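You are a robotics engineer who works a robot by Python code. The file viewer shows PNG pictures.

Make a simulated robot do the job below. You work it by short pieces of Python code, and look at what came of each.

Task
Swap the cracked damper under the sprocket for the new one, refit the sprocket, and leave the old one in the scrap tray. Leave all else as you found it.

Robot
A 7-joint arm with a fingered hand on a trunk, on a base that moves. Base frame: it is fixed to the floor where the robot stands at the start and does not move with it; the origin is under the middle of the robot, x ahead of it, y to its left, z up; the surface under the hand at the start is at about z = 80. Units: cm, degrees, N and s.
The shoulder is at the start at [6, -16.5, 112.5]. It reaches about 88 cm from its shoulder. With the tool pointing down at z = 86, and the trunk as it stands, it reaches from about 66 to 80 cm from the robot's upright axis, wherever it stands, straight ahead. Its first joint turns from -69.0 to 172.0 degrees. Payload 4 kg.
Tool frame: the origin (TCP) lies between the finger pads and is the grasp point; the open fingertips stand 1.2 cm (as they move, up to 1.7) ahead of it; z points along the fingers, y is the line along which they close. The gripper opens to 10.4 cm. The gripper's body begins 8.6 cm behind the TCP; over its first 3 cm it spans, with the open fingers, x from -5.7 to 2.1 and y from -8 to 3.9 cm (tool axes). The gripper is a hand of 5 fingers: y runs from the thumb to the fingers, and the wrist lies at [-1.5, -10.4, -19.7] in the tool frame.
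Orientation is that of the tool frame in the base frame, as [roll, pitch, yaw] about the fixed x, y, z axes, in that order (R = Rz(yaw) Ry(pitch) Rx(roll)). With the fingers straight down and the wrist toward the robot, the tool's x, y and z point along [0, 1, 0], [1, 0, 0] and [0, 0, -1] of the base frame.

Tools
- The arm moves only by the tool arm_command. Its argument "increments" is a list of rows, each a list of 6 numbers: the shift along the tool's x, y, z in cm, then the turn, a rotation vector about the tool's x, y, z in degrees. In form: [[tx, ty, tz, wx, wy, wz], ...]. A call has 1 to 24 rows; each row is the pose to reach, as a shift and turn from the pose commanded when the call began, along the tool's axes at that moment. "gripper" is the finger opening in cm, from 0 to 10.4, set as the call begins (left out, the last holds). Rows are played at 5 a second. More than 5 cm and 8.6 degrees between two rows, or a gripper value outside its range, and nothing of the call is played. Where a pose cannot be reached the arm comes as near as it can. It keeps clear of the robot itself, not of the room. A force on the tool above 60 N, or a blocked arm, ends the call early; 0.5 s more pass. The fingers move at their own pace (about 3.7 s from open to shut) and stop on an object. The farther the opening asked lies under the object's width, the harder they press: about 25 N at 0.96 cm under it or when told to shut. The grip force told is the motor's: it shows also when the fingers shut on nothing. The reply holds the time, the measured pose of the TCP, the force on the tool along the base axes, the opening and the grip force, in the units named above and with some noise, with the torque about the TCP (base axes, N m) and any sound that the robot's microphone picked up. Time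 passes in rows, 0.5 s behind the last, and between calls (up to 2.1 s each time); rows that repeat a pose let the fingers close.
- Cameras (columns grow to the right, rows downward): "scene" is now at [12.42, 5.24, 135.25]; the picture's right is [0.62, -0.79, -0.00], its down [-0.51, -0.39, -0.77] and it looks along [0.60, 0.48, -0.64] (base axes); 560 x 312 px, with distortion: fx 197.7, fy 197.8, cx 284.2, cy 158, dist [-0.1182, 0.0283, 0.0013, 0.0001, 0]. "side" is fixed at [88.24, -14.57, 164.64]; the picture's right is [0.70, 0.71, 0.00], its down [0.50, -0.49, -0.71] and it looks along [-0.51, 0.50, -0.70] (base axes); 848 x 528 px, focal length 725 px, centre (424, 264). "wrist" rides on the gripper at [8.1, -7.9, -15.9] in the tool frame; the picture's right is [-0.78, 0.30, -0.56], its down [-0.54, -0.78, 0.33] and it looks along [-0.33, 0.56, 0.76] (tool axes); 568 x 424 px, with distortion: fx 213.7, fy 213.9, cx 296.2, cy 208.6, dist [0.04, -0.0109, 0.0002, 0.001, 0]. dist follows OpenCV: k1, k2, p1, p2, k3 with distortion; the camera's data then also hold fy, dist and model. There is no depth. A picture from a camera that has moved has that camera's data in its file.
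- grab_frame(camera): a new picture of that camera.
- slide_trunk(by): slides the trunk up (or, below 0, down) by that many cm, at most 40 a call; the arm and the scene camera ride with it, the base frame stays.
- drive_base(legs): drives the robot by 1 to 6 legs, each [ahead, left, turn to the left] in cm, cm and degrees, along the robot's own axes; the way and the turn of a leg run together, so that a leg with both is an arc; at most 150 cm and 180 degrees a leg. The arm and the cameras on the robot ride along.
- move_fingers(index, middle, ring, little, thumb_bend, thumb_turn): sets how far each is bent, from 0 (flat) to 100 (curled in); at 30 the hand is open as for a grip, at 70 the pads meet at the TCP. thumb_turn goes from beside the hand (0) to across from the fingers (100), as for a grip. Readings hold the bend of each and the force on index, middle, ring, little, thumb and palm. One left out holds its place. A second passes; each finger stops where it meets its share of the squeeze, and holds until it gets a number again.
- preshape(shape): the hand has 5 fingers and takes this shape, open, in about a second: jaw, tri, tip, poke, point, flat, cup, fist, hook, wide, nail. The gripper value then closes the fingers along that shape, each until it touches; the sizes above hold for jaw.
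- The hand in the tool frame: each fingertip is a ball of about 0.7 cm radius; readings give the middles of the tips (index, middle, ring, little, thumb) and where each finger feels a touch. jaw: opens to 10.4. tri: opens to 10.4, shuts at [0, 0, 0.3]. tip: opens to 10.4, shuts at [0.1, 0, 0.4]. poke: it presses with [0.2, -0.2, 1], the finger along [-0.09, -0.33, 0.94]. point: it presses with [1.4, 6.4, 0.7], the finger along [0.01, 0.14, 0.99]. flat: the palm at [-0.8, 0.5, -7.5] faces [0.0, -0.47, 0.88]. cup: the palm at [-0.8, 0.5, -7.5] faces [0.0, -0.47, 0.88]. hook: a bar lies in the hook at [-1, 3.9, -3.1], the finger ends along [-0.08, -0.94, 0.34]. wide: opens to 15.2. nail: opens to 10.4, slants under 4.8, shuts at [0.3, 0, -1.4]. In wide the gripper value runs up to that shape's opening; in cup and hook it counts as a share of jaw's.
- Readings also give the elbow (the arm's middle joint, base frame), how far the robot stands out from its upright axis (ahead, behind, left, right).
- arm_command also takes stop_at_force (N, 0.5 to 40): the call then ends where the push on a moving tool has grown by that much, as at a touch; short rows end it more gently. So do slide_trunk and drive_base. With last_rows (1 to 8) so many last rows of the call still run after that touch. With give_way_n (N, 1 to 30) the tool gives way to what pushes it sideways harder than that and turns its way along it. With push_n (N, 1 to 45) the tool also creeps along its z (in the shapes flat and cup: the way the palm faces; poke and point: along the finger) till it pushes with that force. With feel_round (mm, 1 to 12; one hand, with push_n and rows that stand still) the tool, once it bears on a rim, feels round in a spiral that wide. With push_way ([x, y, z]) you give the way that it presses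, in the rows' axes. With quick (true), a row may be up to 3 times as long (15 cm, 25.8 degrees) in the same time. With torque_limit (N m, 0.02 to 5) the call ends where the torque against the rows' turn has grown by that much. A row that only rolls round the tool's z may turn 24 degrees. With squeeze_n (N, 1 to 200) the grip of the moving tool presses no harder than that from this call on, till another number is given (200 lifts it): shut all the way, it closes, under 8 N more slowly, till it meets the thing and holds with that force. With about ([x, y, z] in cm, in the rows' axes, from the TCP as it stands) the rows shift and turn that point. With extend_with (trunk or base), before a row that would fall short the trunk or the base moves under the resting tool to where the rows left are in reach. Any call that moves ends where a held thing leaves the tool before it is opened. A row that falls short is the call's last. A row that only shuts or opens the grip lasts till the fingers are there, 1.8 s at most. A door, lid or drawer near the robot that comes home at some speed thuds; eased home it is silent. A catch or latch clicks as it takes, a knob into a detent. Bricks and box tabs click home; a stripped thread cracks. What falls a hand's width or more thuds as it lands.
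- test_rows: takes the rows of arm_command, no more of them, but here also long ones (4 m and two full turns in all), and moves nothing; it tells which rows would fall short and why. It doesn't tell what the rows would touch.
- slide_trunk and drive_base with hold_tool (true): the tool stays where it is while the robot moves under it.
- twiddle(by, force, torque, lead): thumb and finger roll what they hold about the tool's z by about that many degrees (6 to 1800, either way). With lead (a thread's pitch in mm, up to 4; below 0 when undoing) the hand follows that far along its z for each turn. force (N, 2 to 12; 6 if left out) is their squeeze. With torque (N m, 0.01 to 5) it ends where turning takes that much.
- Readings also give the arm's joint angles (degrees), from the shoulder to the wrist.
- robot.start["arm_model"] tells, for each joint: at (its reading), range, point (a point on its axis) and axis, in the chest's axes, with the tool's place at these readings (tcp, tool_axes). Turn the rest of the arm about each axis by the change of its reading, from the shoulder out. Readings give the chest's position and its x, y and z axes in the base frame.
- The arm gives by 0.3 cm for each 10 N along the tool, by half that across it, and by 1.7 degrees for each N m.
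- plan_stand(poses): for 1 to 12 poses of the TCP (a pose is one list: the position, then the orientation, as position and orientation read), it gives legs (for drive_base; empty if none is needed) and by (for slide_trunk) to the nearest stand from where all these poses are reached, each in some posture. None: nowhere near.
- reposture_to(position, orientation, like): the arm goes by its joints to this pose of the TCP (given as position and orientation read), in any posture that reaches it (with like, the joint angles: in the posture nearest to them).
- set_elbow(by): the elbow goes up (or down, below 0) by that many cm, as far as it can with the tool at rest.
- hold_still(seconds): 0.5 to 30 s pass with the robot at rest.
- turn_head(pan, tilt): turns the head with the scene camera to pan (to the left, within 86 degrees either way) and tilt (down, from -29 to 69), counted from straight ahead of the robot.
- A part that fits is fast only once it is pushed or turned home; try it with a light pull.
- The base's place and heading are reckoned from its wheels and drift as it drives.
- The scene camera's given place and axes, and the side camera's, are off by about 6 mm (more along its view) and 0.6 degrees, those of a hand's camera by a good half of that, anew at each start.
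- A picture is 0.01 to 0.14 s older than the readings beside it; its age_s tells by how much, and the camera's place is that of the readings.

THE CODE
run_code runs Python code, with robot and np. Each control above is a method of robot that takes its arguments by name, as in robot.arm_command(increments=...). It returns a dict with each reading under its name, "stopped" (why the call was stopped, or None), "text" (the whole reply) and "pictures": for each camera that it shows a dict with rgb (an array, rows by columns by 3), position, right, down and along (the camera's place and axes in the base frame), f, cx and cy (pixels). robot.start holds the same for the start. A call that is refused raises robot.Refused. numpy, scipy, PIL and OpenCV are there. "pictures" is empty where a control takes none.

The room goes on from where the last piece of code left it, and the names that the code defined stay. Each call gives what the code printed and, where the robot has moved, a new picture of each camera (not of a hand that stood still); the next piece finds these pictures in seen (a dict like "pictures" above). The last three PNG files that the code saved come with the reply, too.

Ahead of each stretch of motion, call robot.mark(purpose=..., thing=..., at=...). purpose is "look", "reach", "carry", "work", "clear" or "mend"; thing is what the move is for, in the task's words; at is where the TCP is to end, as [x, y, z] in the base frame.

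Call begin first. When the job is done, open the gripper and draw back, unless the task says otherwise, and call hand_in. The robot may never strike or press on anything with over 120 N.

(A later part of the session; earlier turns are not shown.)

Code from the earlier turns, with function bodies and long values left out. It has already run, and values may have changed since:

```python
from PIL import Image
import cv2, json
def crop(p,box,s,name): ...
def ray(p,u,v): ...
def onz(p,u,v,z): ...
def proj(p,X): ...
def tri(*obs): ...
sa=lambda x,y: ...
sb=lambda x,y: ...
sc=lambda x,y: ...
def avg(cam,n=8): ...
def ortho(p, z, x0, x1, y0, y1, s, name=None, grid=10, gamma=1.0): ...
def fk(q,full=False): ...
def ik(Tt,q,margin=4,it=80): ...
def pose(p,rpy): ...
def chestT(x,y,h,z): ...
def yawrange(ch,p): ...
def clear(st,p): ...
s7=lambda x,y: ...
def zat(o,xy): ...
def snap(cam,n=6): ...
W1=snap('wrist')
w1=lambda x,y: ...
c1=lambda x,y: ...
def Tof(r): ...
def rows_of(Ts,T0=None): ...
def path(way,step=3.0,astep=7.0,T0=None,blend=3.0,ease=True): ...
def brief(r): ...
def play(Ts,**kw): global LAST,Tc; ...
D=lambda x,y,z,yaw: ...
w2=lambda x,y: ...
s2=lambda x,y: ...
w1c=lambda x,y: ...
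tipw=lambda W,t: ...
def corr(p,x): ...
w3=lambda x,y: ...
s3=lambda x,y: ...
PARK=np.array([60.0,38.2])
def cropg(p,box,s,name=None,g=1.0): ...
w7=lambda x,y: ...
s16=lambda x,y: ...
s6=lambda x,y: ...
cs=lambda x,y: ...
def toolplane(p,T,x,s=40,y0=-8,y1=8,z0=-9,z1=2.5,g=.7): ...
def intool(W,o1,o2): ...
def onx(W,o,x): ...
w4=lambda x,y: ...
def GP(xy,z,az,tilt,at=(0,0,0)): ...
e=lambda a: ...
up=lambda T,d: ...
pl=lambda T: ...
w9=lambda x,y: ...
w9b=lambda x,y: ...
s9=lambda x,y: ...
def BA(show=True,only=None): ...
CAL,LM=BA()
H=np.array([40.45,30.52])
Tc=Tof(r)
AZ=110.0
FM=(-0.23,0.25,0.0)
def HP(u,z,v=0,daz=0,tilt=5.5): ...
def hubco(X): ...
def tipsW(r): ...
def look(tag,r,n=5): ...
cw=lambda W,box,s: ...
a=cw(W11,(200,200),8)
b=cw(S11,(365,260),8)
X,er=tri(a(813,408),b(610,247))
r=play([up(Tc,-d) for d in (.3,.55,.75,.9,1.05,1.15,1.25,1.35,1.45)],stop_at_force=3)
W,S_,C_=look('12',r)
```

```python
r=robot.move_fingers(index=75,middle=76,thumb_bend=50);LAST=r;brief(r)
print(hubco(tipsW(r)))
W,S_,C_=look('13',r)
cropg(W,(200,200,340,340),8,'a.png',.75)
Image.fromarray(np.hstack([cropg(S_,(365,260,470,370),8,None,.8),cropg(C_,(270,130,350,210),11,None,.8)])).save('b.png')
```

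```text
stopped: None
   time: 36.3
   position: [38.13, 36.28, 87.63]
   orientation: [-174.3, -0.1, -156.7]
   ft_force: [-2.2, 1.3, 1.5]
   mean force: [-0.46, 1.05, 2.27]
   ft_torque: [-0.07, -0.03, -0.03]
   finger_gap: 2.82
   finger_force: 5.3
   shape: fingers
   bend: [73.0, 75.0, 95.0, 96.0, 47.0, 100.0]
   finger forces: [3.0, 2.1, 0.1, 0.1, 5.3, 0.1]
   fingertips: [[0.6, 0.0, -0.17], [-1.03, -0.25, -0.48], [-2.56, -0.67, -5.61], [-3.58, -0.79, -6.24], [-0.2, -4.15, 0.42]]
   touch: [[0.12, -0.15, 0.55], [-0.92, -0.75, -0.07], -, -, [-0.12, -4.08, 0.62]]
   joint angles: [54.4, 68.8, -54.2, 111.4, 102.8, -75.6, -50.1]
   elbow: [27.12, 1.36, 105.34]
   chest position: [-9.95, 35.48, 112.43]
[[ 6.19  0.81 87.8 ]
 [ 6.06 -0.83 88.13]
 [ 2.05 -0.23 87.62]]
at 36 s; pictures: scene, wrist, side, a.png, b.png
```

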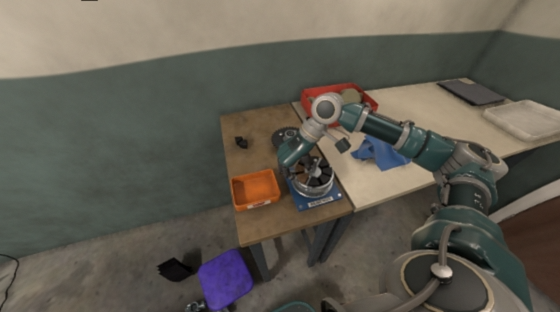

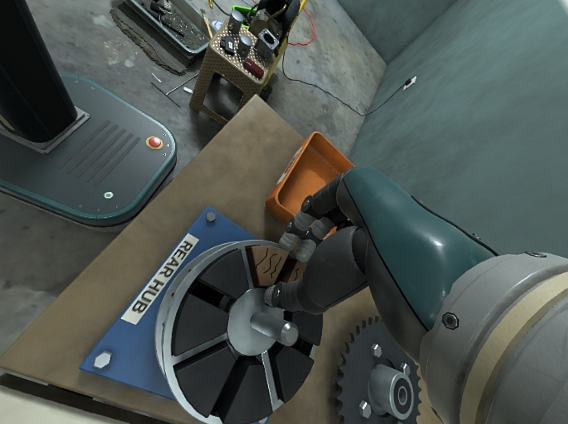

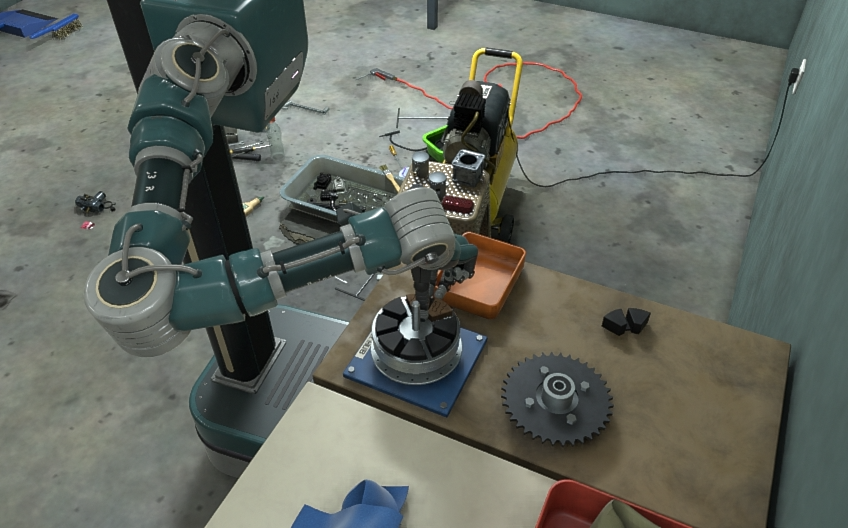

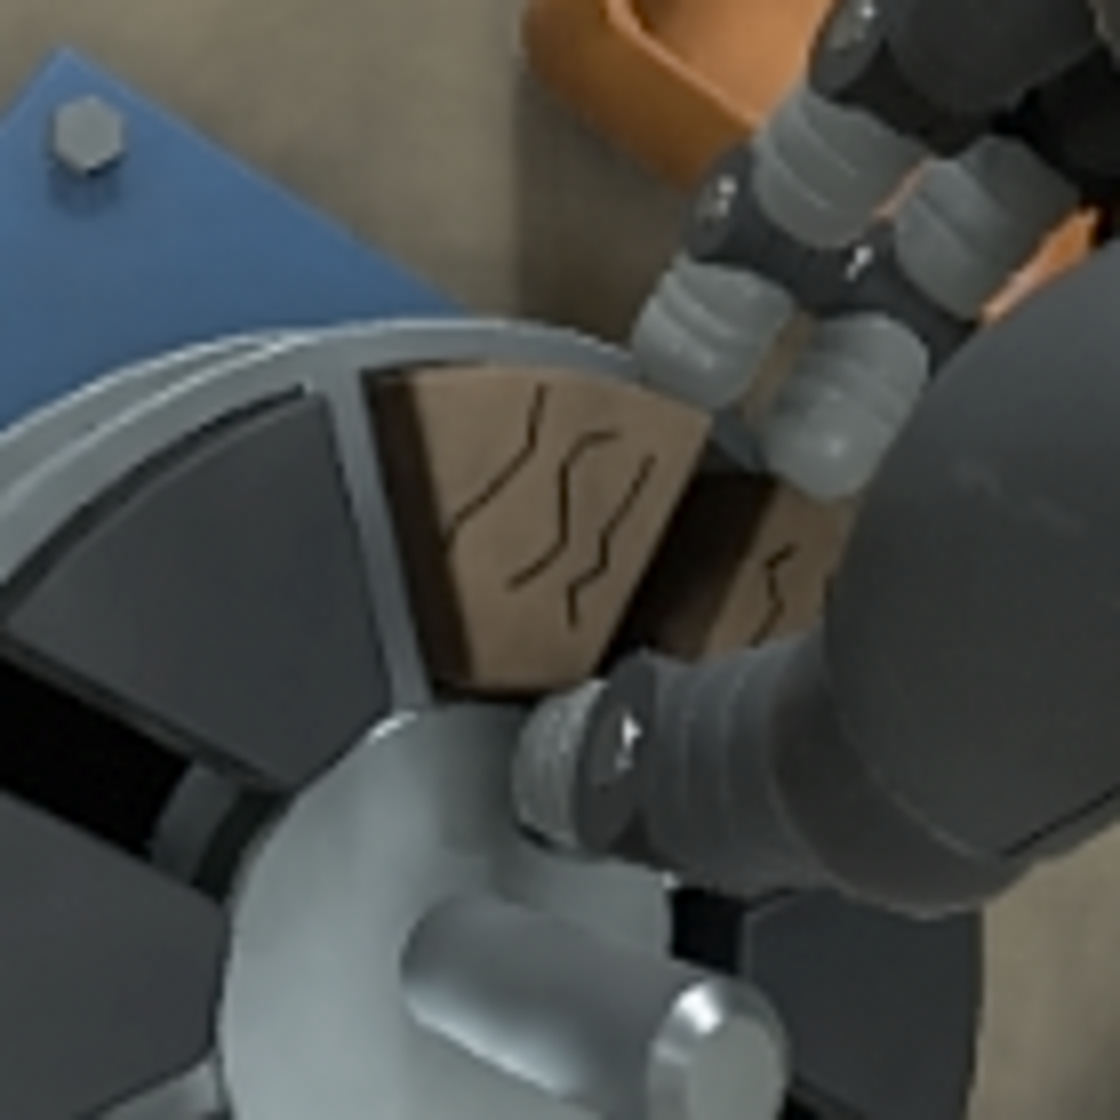

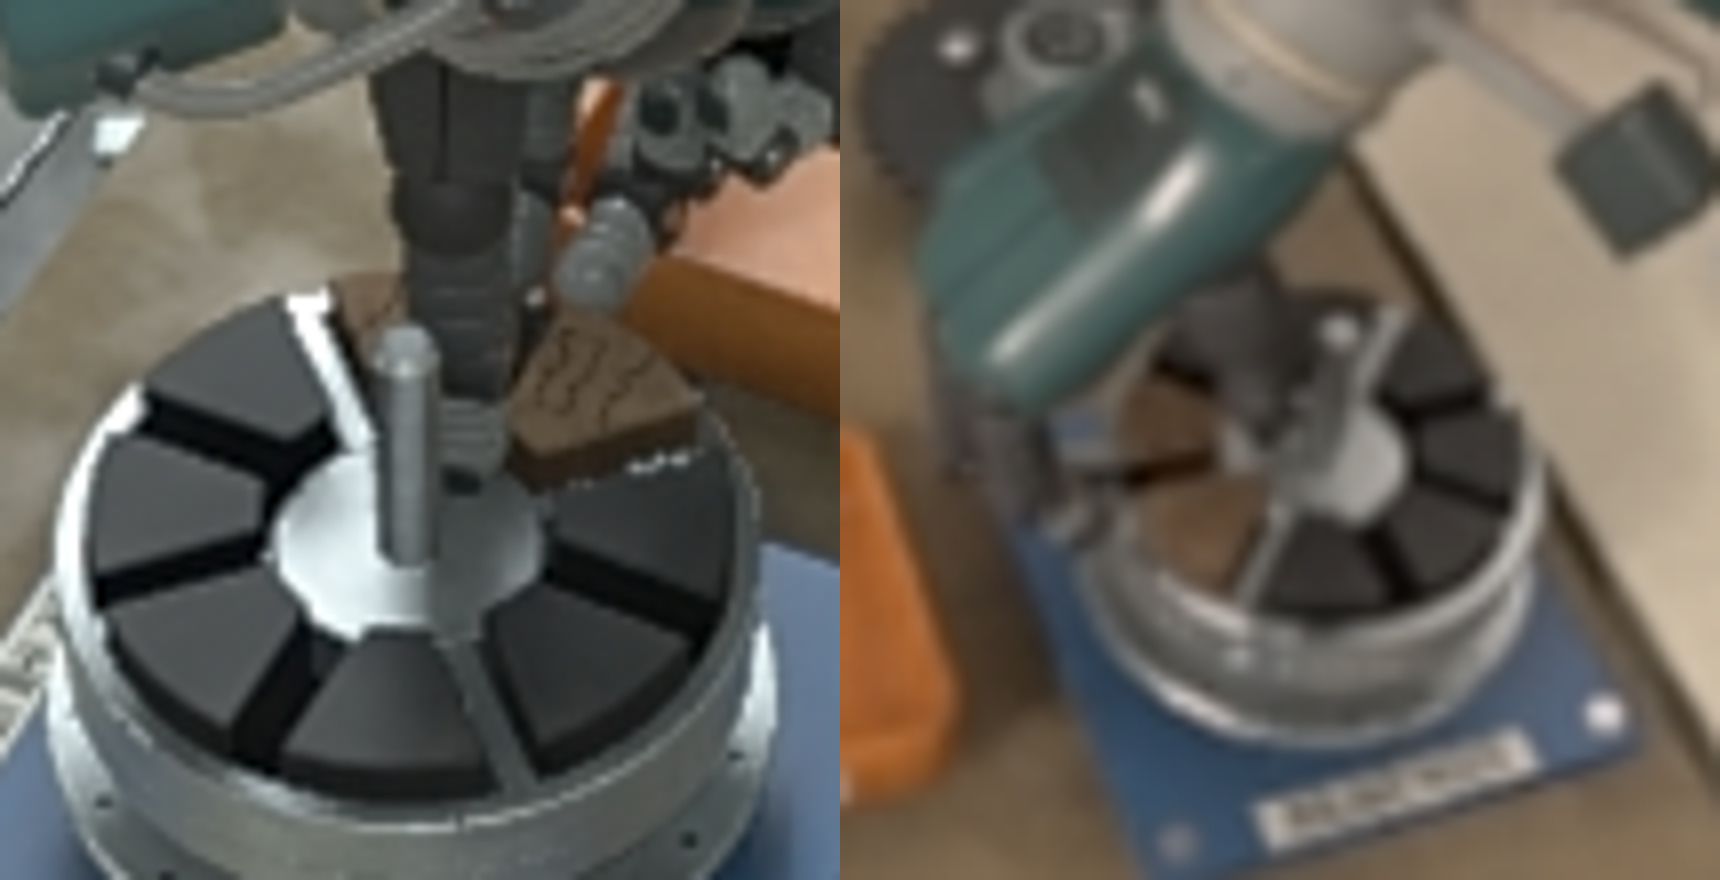

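```python
Told=Tof(r)
robot.mark(purpose="carry",thing="cracked damper",at=[36.0,50.6,83.0])
r=play([up(Tc,d) for d in (.15,.35,.6,.85,1.1)])
print(hubco(tipsW(r)))
W,S_,C_=look('14',r)
def show(W,S_,C_):
    cropg(W,(200,200,340,340),8,'a.png',.75)
    Image.fromarray(np.hstack([cropg(S_,(365,260,470,370),8,None,.8),cropg(C_,(270,130,350,210),11,None,.8)])).save('b.png')
show(W,S_,C_)
```

```text
stopped: None
   time: 37.6
   position: [38.13, 36.31, 88.7]
   orientation: [-174.5, 0.0, -156.7]
   ft_force: [0.3, -0.4, 0.2]
   ft_torque: [0.03, -0.02, -0.02]
   finger_gap: 2.67
   finger_force: 5.4
   shape: fingers
   bend: [75.0, 76.0, 95.0, 96.0, 46.0, 100.0]
   finger forces: [1.4, 4.0, 0.0, 0.1, 5.4, 0.0]
   fingertips: [[0.49, -0.28, -0.34], [-1.07, -0.42, -0.63], [-2.56, -0.67, -5.61], [-3.58, -0.79, -6.24], [-0.21, -4.32, 0.36]]
   touch: [[0.53, -0.89, -0.26], [-0.9, -0.87, -0.11], -, -, [-0.32, -3.91, 0.18]]
   joint angles: [55.4, 68.8, -53.5, 111.5, 103.6, -76.7, -49.4]
   elbow: [27.33, 1.04, 105.72]
   joints allow a turn about the tool's z of: [180.0, -150.0]
   chest position: [-9.88, 35.4, 112.41]
[[ 5.96  0.67 89.07]
 [ 5.94 -0.89 89.37]
 [ 1.92 -0.26 88.76]]
at 38 s; pictures: scene, wrist, side, a.png, b.png
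```

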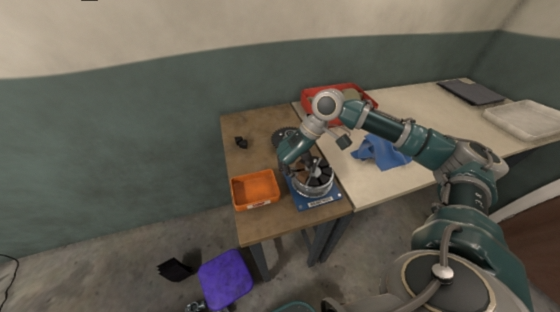

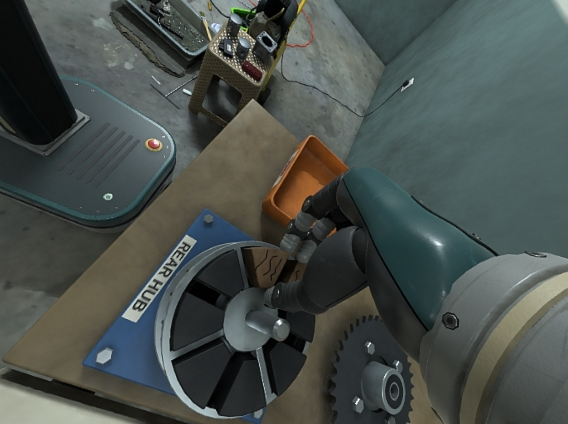

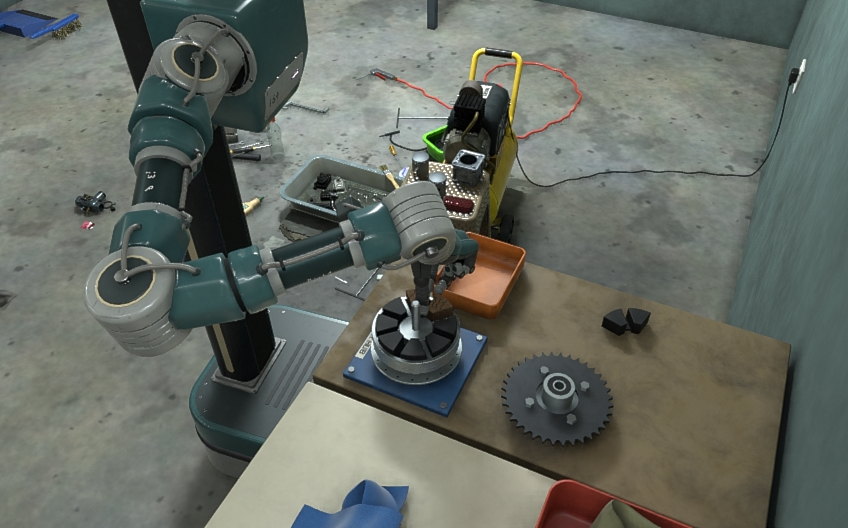

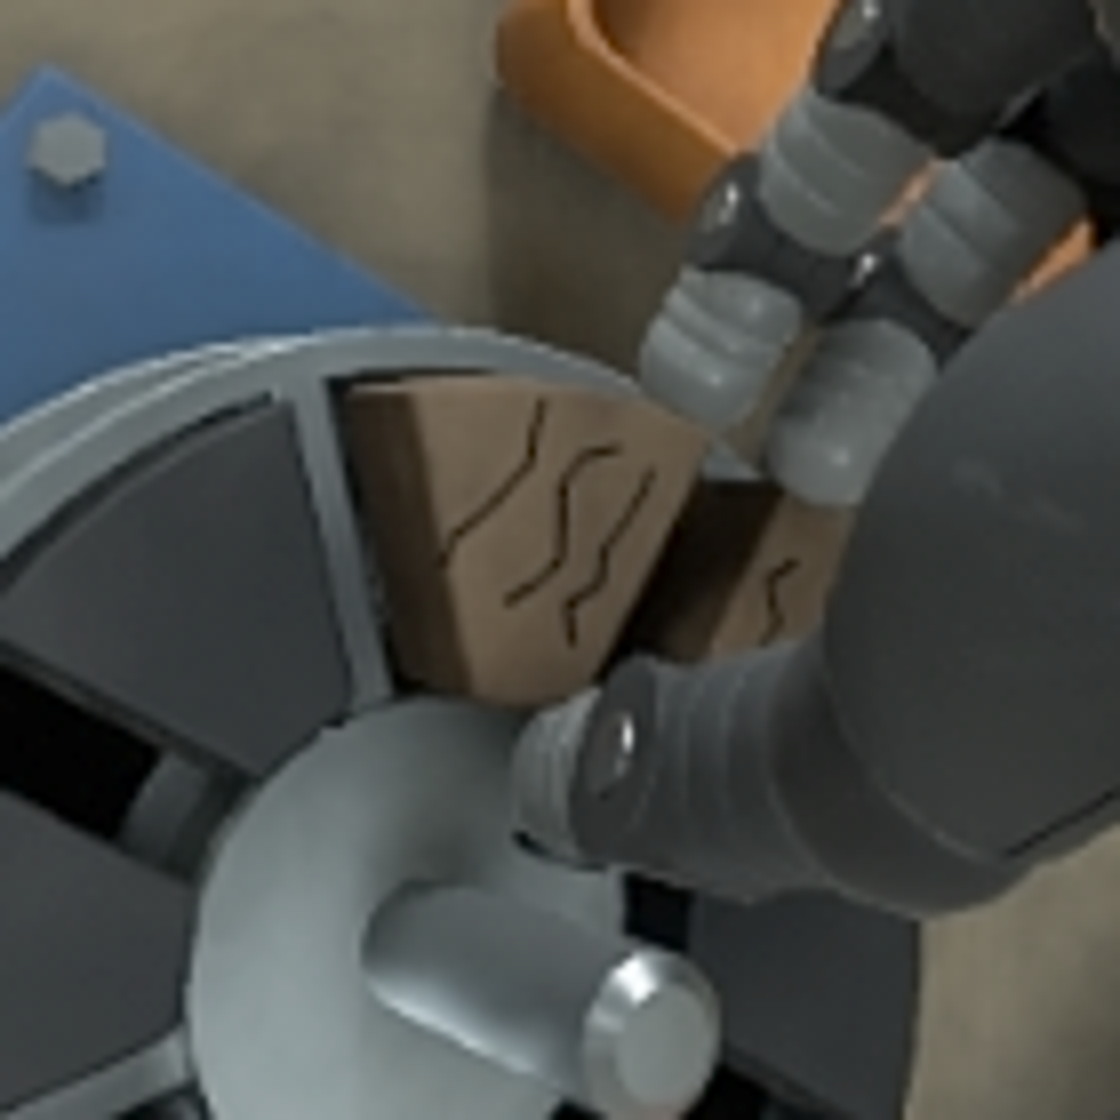

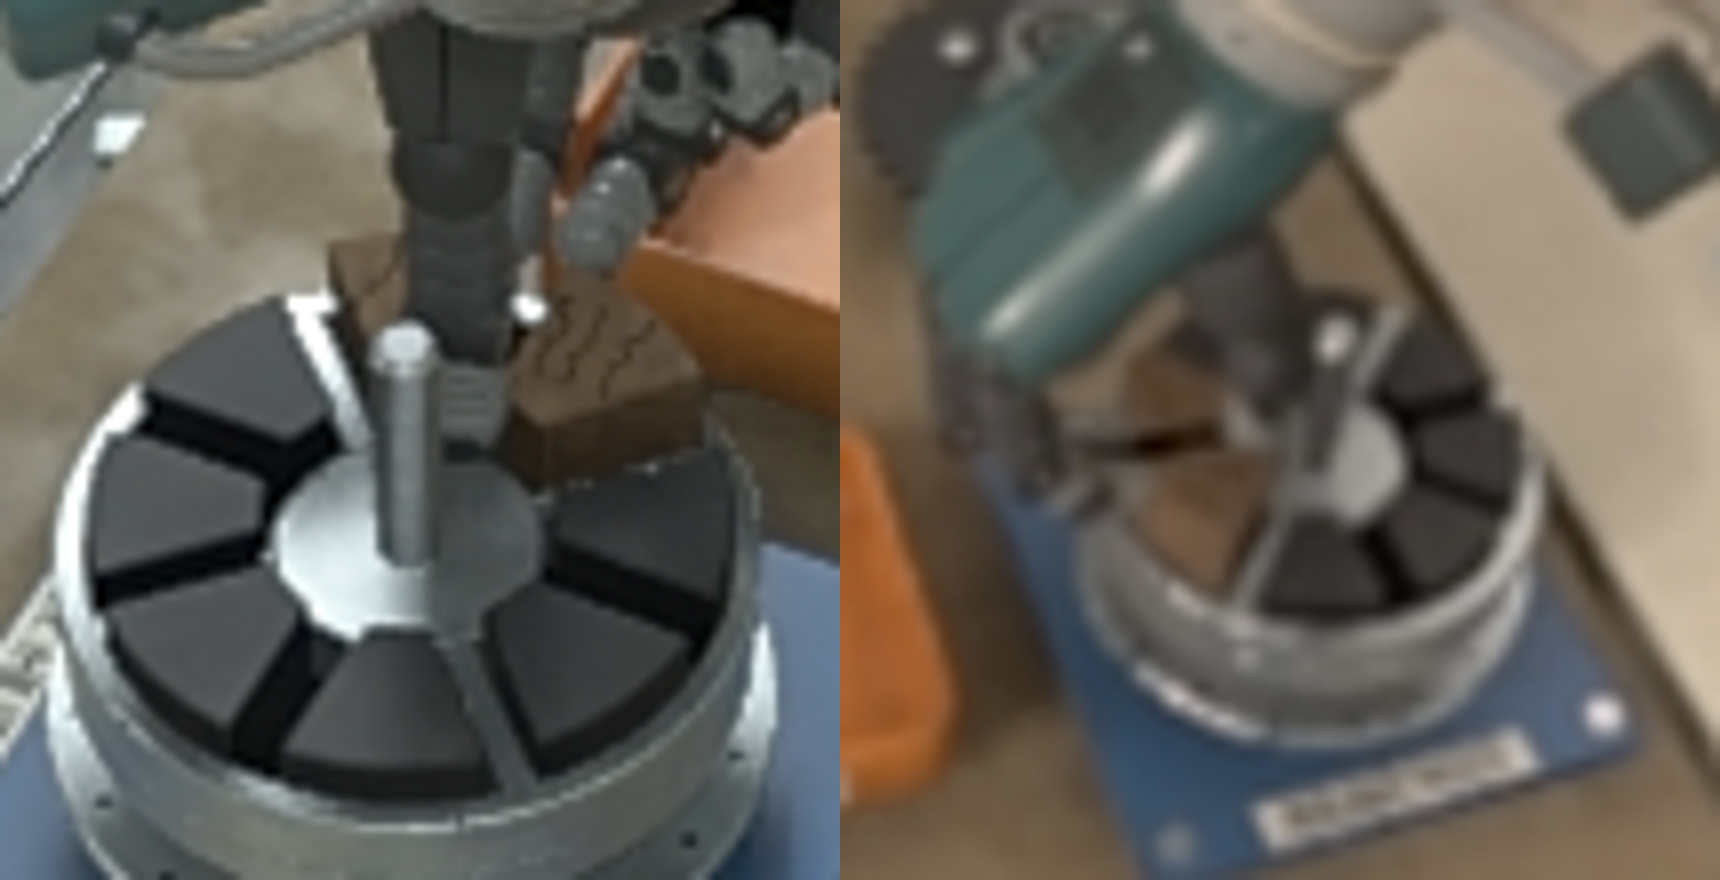

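```python
TP=lambda z:GP([36.15,48.6],z,AZ+3.3,7,FM)
robot.mark(purpose="carry",thing="cracked damper",at=[float(v) for v in TP(82.4)[:3,3]])
r=play(path([up(Tc,2.4),TP(90.0),TP(83.6)],step=1.8,blend=2.0))
if r['stopped'] is None:
    r=play([TP(z) for z in np.arange(83.4,81.9,-.15)],stop_at_force=2)
W,S_,C_=look('15',r)
cropg(W,(170,150,370,350),5,'a.png',.75)
cropg(S_,(360,210,540,390),6,'b.png',.8);None
```

```text
stopped: None
   time: 40.7
   position: [36.1, 48.37, 83.55]
   orientation: [-172.8, 0.4, -156.6]
   ft_force: [-0.2, 0.1, -0.2]
   ft_torque: [0.02, 0.05, 0.02]
   finger_gap: 2.61
   finger_force: 4.9
   shape: fingers
   bend: [75.0, 76.0, 95.0, 96.0, 46.0, 100.0]
   finger forces: [3.1, 2.6, 0.0, 0.0, 5.3, 0.1]
   fingertips: [[0.39, -0.39, -0.27], [-1.07, -0.39, -0.69], [-2.56, -0.67, -5.61], [-3.58, -0.79, -6.24], [-0.21, -4.32, 0.36]]
   touch: [[0.44, -0.89, -0.22], [-1.15, -0.82, -0.23], -, -, [-0.31, -3.91, 0.16]]
   joint angles: [57.6, 48.9, -61.5, 107.3, 87.6, -74.1, -36.1]
   elbow: [31.91, 11.14, 100.52]
   joints allow a turn about the tool's z of: [110.0, -160.0]
   chest position: [-9.79, 35.47, 112.42]
stopped: stopped in row 10: the force on the tool changed by as much as was asked; the commanded pose now lies on the row's line, as far along as the tool got
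   time: 43.3
   position: [36.12, 48.35, 82.29]
   orientation: [-172.8, 0.4, -156.6]
   ft_force: [-0.2, -0.4, -0.2]
   ft_torque: [-0.02, -0.02, 0.04]
   finger_gap: 2.61
   finger_force: 5.0
   shape: fingers
   bend: [75.0, 76.0, 95.0, 96.0, 47.0, 100.0]
   finger forces: [2.8, 2.2, 0.0, 0.0, 5.3, 0.0]
   fingertips: [[0.39, -0.39, -0.27], [-1.07, -0.39, -0.69], [-2.56, -0.67, -5.61], [-3.58, -0.79, -6.24], [-0.35, -4.38, 0.27]]
   touch: [[0.35, -0.93, -0.21], [-1.21, -0.91, -0.23], -, -, [-0.3, -4.08, 0.2]]
   joint angles: [56.3, 48.9, -61.9, 106.8, 86.6, -72.9, -36.9]
   elbow: [31.8, 10.91, 100.15]
   joints allow a turn about the tool's z of: [110.0, -160.0]
   chest position: [-9.8, 35.45, 112.42]
   stopped in row 10: the force on the tool changed by as much as was asked; the commanded pose now lies on the row's line, as far along as the tool got
at 43 s; pictures: scene, wrist, side, a.png, b.png
```

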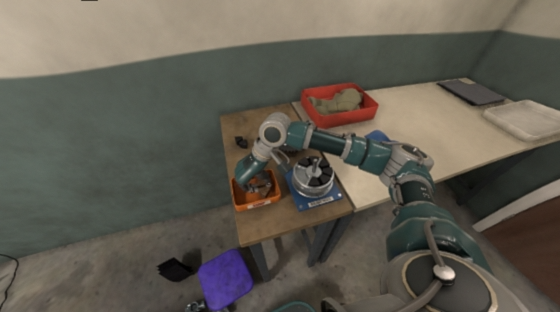

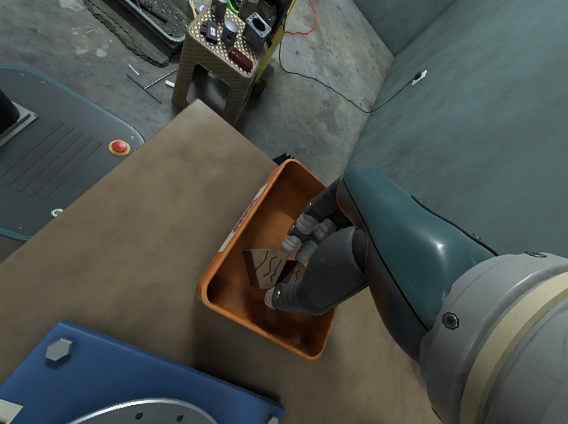

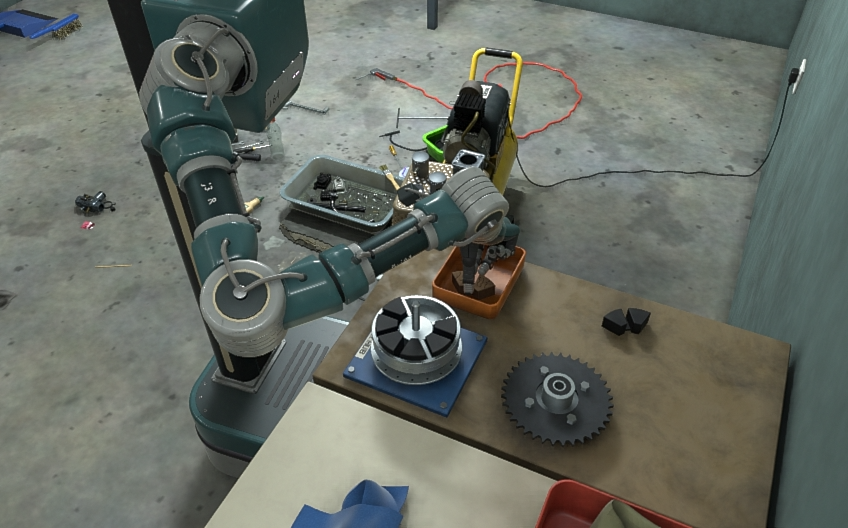

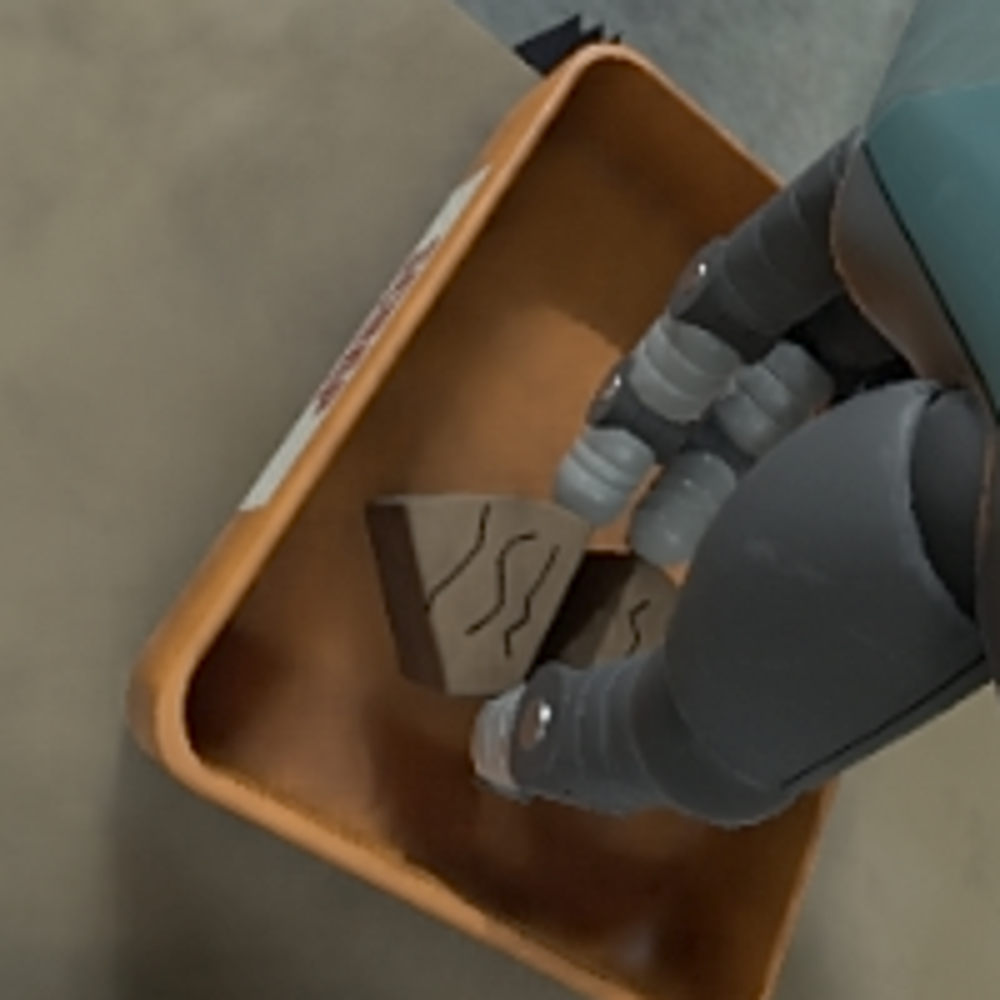

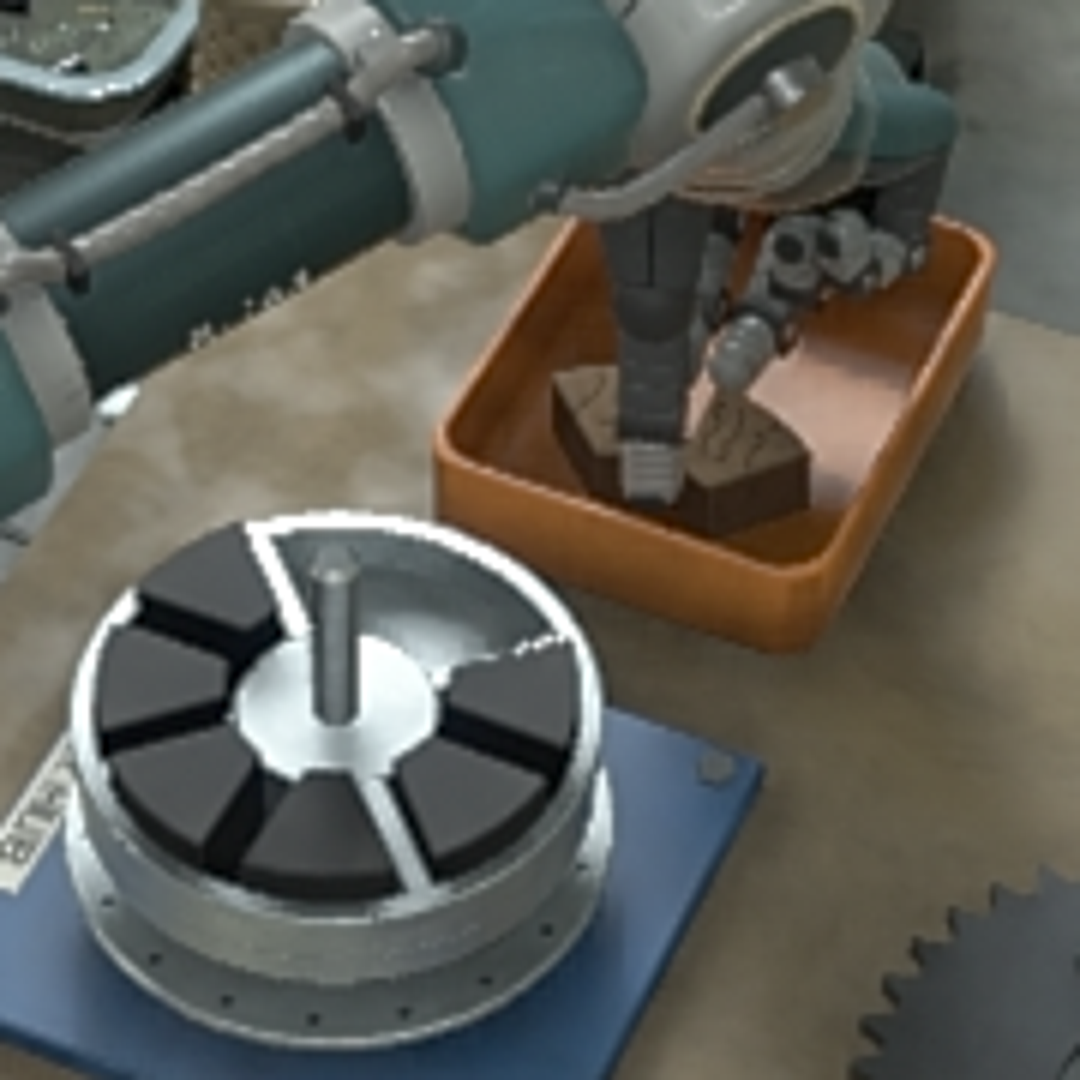

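```python
Tup=GP([39.5,48.0],91,AZ+10,6,FM)
robot.mark(purpose="clear",thing="cracked damper",at=[float(v) for v in Tup[:3,3]])
r=robot.move_fingers(index=72,middle=72.5,thumb_bend=39);LAST=r;brief(r)
if max(r['finger forces'])<0.8:
    r=play(path([up(Tc,5),Tup],step=2.2))
W,S_,C_=look('16',r)
cropg(S_,(360,210,540,390),5,'b.png',.8)
a=ortho(corr(W1,CAL),2,-40,50,0,110,7); b=ortho(C_,2,-40,50,0,110,7)
for im in (a,b):
    for st,col in (((-10.43,35.85,27),(0,255,0)),((-8,37.2,38),(255,0,0))):
        cs_=[np.array([sx*17,sy*17])+7*e(t) for (sx,sy),t0 in (((1,1),0),((-1,1),90),((-1,-1),180),((1,-1),270)) for t in np.linspace(t0,t0+90,6)]
        Pw=np.array(cs_)@np.array([e(st[2]),e(st[2]+90)])+st[:2]
        cv2.polylines(im,[np.stack([(110-Pw[:,1])*7,(50-Pw[:,0])*7],1).astype(np.int32)],True,col,1)
Image.fromarray(np.hstack([a,b])).save('a.png')
```

```text
stopped: None
   time: 44.6
   position: [36.1, 48.36, 82.27]
   orientation: [-172.8, 0.4, -156.6]
   ft_force: [-0.4, 0.1, -0.4]
   mean force: [0.08, -0.07, 0.21]
   ft_torque: [0.03, 0.0, 0.0]
   finger_gap: 3.61
   finger_force: 0.1
   shape: fingers
   bend: [72.0, 72.0, 95.0, 96.0, 42.0, 100.0]
   finger forces: [0.0, 0.0, 0.0, 0.0, 0.1, 0.0]
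   fingertips: [[0.45, 0.18, 0.14], [-1.13, 0.27, 0.03], [-2.56, -0.67, -5.61], [-3.58, -0.79, -6.24], [-0.37, -4.8, 0.34]]
   joint angles: [56.2, 48.9, -61.9, 106.8, 86.7, -72.9, -37.0]
   elbow: [31.44, 11.11, 99.88]
   chest position: [-9.8, 35.45, 112.42]
stopped: None
   time: 46.9
   position: [39.38, 47.65, 90.87]
   orientation: [-174.1, -0.2, -150.1]
   ft_force: [0.3, -0.4, -0.2]
   ft_torque: [-0.02, -0.03, 0.0]
   finger_gap: 3.62
   finger_force: 0.0
   shape: fingers
   bend: [72.0, 72.0, 95.0, 96.0, 42.0, 100.0]
   finger forces: [0.0, 0.1, 0.1, 0.0, 0.0, 0.0]
   fingertips: [[0.45, 0.18, 0.14], [-0.93, 0.14, 0.05], [-2.56, -0.67, -5.61], [-3.58, -0.79, -6.24], [-0.37, -4.8, 0.34]]
   joint angles: [64.9, 47.3, -56.7, 99.8, 97.8, -84.9, -45.4]
   elbow: [33.44, 12.58, 102.78]
   joints allow a turn about the tool's z of: [190.0, -140.0]
   chest position: [-9.77, 35.46, 112.42]
at 47 s; pictures: scene, wrist, side, b.png, a.png
```

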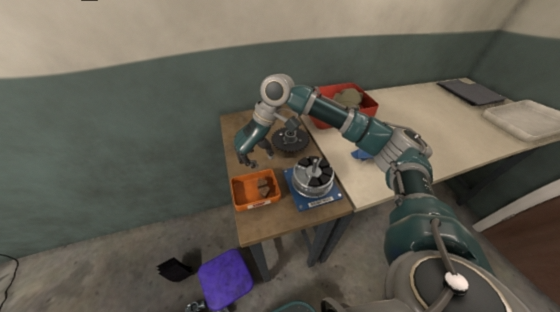

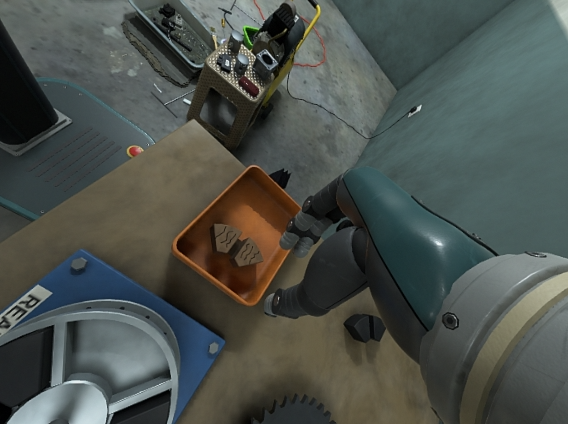

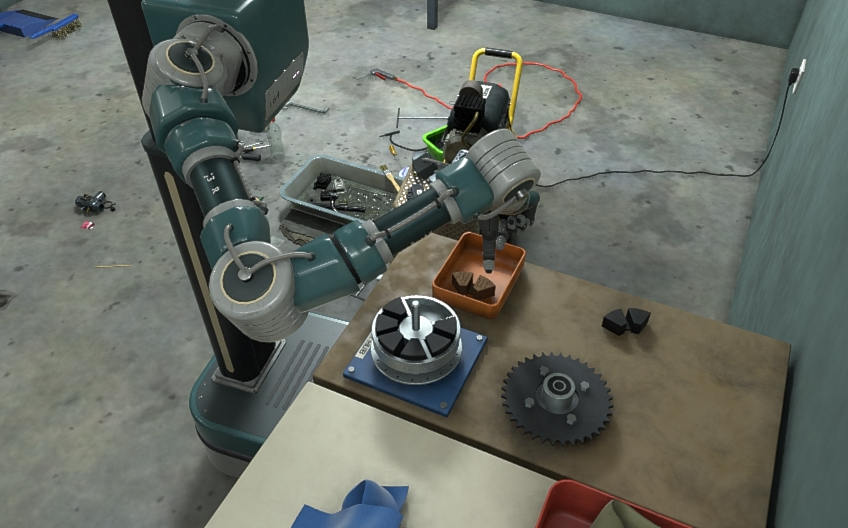

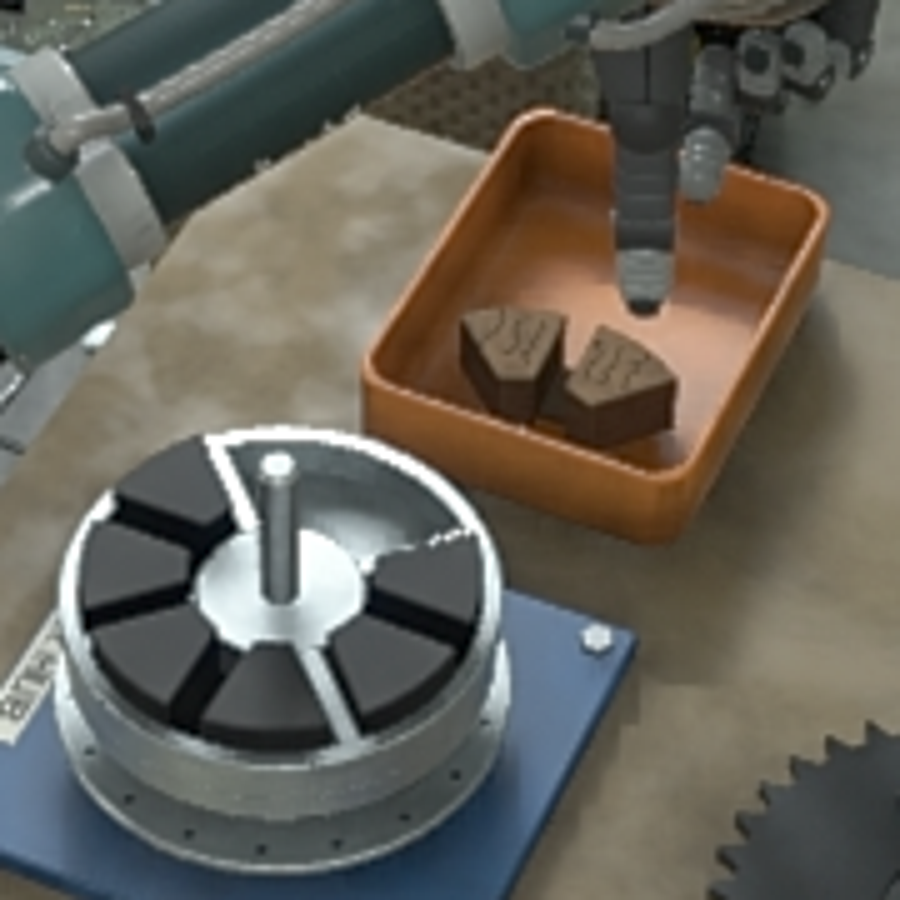

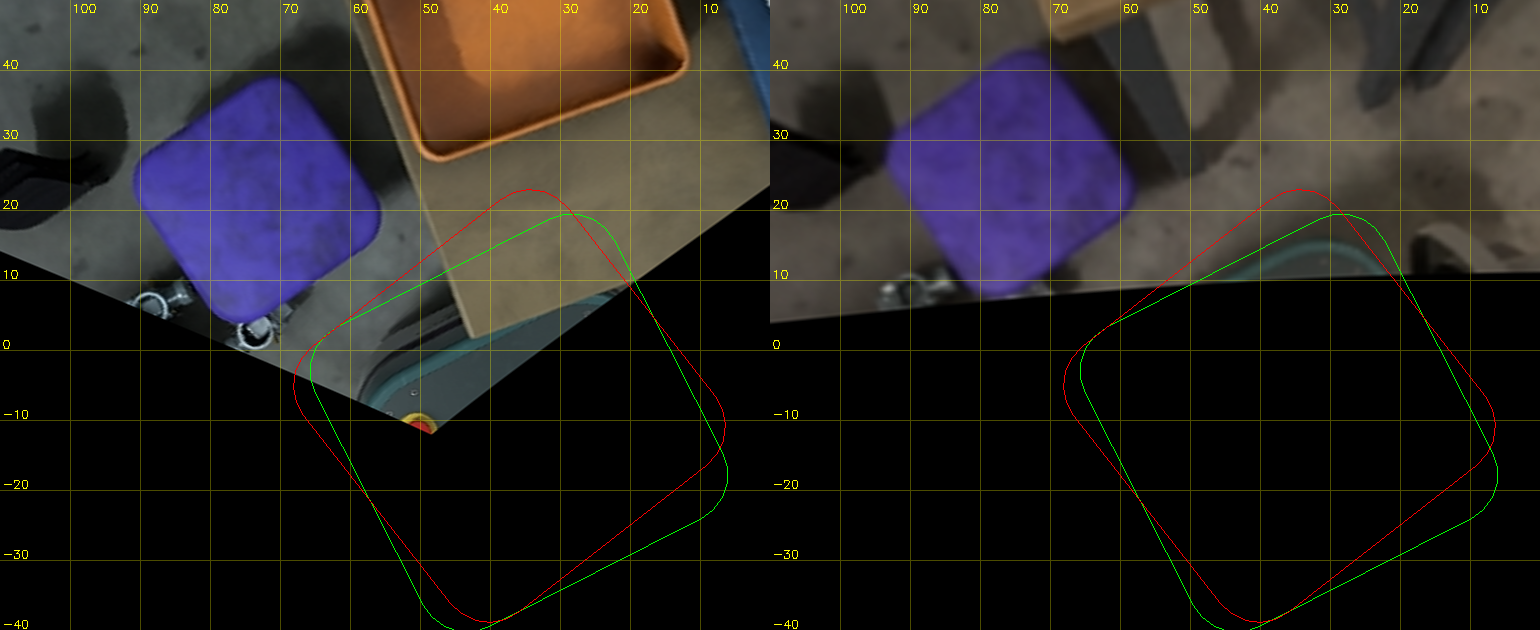

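```python
mi=(LM['Ais']+LM['Bis'])/2;mo=(LM['Aos']+LM['Bos'])/2
NAZ=140.5
NC=((mi+mo)/2)[:2]-4.08*e(NAZ)   # centre of the new damper's arc
def NP(u,z,v=0,daz=0,tilt=4.0): return GP(NC+u*e(NAZ)+v*e(NAZ+90),z,NAZ+daz,tilt,FM)
robot.mark(purpose="reach",thing="new damper",at=[float(v) for v in NP(6.4,82.1)[:3,3]])
r=robot.drive_base(legs=[[3.0,-0.2,11]]);LAST=r;brief(r);print(r['robot x, y, heading']);Tc=Tof(r)
print(robot.test_rows(increments=rows_of([NP(6.4,89),NP(6.4,82),NP(6.4,90),HP(10,92),HP(6.2,87.6),HP(7,95),D(*PARK,95,200.6),D(*PARK,84,200.6),D(*PARK,99,200.6),D(*H,99,200.6),D(*H,90,200.6)]))['text'])
```

```text
stopped: None
   time: 48.4
   position: [38.94, 58.24, 90.74]
   orientation: [-174.1, -0.2, -139.0]
   ft_force: [-0.9, 0.3, -0.3]
   ft_torque: [0.0, 0.0, -0.02]
   finger_gap: 3.62
   finger_force: 0.1
   shape: fingers
   bend: [72.0, 72.0, 95.0, 96.0, 42.0, 100.0]
   finger forces: [0.0, 0.0, 0.1, 0.0, 0.0, 0.0]
   fingertips: [[0.45, 0.18, 0.14], [-0.93, 0.14, 0.05], [-2.56, -0.67, -5.61], [-3.58, -0.79, -6.24], [-0.37, -4.8, 0.34]]
   joint angles: [64.9, 47.4, -56.6, 100.0, 97.8, -84.9, -45.3]
   elbow: [39.52, 22.65, 103.15]
   chest position: [-7.2, 37.11, 112.45]
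[-7.66, 37.03, 38.0]
every row is in reach
fingertips at the last pose, as now bent (base frame): [[39.8, 30.5, 90.0], [41.2, 31.1, 90.1], [42.9, 30.8, 95.7], [44.0, 31.1, 96.3], [42.4, 26.2, 89.8]]
at 48 s; pictures: scene, wrist, side
```

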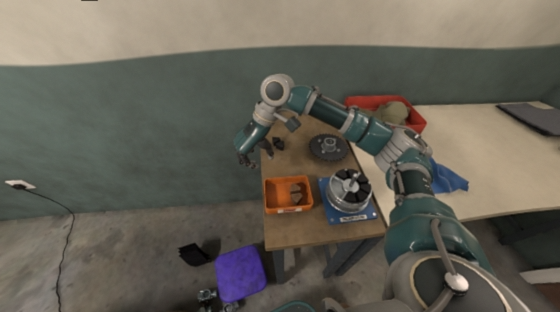

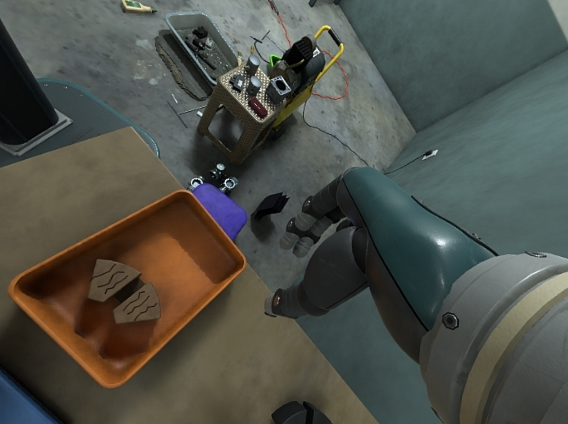

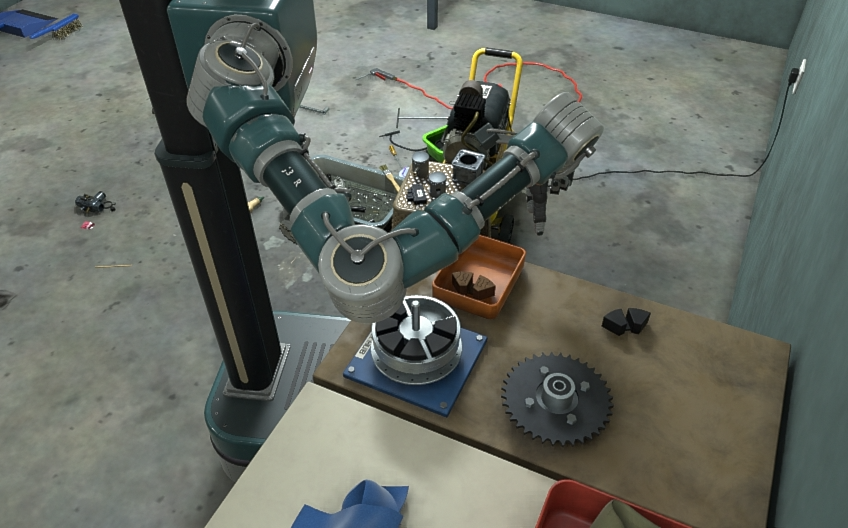

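```python
def chestOf(r):
    T=np.eye(4);T[:3,:3]=np.array(r['chest axes']).T;T[:3,3]=r['chest position'];return T
def simulate(Ts,r):
    Cw=chestOf(r);Ci=np.linalg.inv(Cw);q=np.array(r['joint angles']);A=np.r_[H,92.2]
    for T in Ts:
        q,ok=ik(Ci@T,q);_,PP,AA=fk(q,True);Pw=PP@Cw[:3,:3].T+Cw[:3,3]
        def sd(a,b): t=np.clip((A-a)@(b-a)/((b-a)@(b-a)),0,1);return np.linalg.norm(a+t*(b-a)-A)
        print(ok,q.round(),Pw[3].round(1),(Cw[:3,:3]@AA[3]).round(2),'dist to axle top',round(min(sd(Pw[2],Pw[3]),sd(Pw[3],Pw[4]),sd(Pw[4],Pw[5])),1))
Ts=path([NP(6.5,88.0),NP(6.5,85)],step=3.0)
simulate(Ts+[NP(6.5,82)],r)
```

```text
True [ 65.  47. -57.  96.  99. -86. -50.] [ 39.7  22.9 103.1] [ 0.22 -0.3   0.93] dist to axle top 12.4
True [ 66.  46. -57.  89.  99. -88. -57.] [ 39.8  23.8 103.2] [ 0.22 -0.32  0.92] dist to axle top 12.2
True [ 67.  44. -57.  81. 100. -90. -63.] [ 40.   25.1 103.4] [ 0.23 -0.33  0.92] dist to axle top 12.1
True [ 69.  41. -57.  72. 100. -92. -71.] [ 40.2  26.6 103.7] [ 0.23 -0.34  0.91] dist to axle top 12.1
True [ 71.  38. -58.  62.  99. -95. -78.] [ 40.4  28.7 104.3] [ 0.23 -0.36  0.91] dist to axle top 12.3
True [ 74.  34. -58.  50.  98. -97. -87.] [ 40.4  31.3 105.3] [ 0.23 -0.37  0.9 ] dist to axle top 13.1
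True [ 74.  31. -59.  42.  97. -97. -93.] [ 40.2  33.1 105.3] [ 0.25 -0.36  0.9 ] dist to axle top 13.4
True [ 73.  31. -59.  41.  97. -96. -94.] [ 40.   33.2 104.7] [ 0.27 -0.35  0.9 ] dist to axle top 12.8
True [ 71.  29. -60.  38.  97. -94. -97.] [ 39.6  33.7 103.6] [ 0.3  -0.32  0.9 ] dist to axle top 11.9
at 48 s; pictures: none, as the robot has not moved
```

```python
r=play(Ts)
W,S_,C_=look('17',r)
cropg(W,(200,200,340,340),8,'a.png',.65)
cropg(S_,(580,250,690,350),9,'b.png',.7);None
```

```text
stopped: None
   time: 50.9
   position: [56.5, 58.49, 85.1]
   orientation: [-176.0, 0.0, -129.4]
   ft_force: [0.0, 0.6, -0.6]
   ft_torque: [0.0, 0.0, -0.02]
   finger_gap: 3.62
   finger_force: 0.1
   shape: fingers
   bend: [72.0, 72.0, 95.0, 96.0, 42.0, 100.0]
   finger forces: [0.0, 0.0, 0.0, 0.0, 0.0, 0.0]
   fingertips: [[0.45, 0.18, 0.14], [-0.93, 0.14, 0.05], [-2.56, -0.67, -5.61], [-3.58, -0.79, -6.24], [-0.37, -4.8, 0.34]]
   joint angles: [72.4, 31.2, -57.3, 43.5, 95.6, -96.6, -92.6]
   elbow: [39.94, 32.56, 104.57]
   joints allow a turn about the tool's z of: [250.0, -20.0]
   chest position: [-7.11, 36.99, 112.29]
at 51 s; pictures: scene, wrist, side, a.png, b.png
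```

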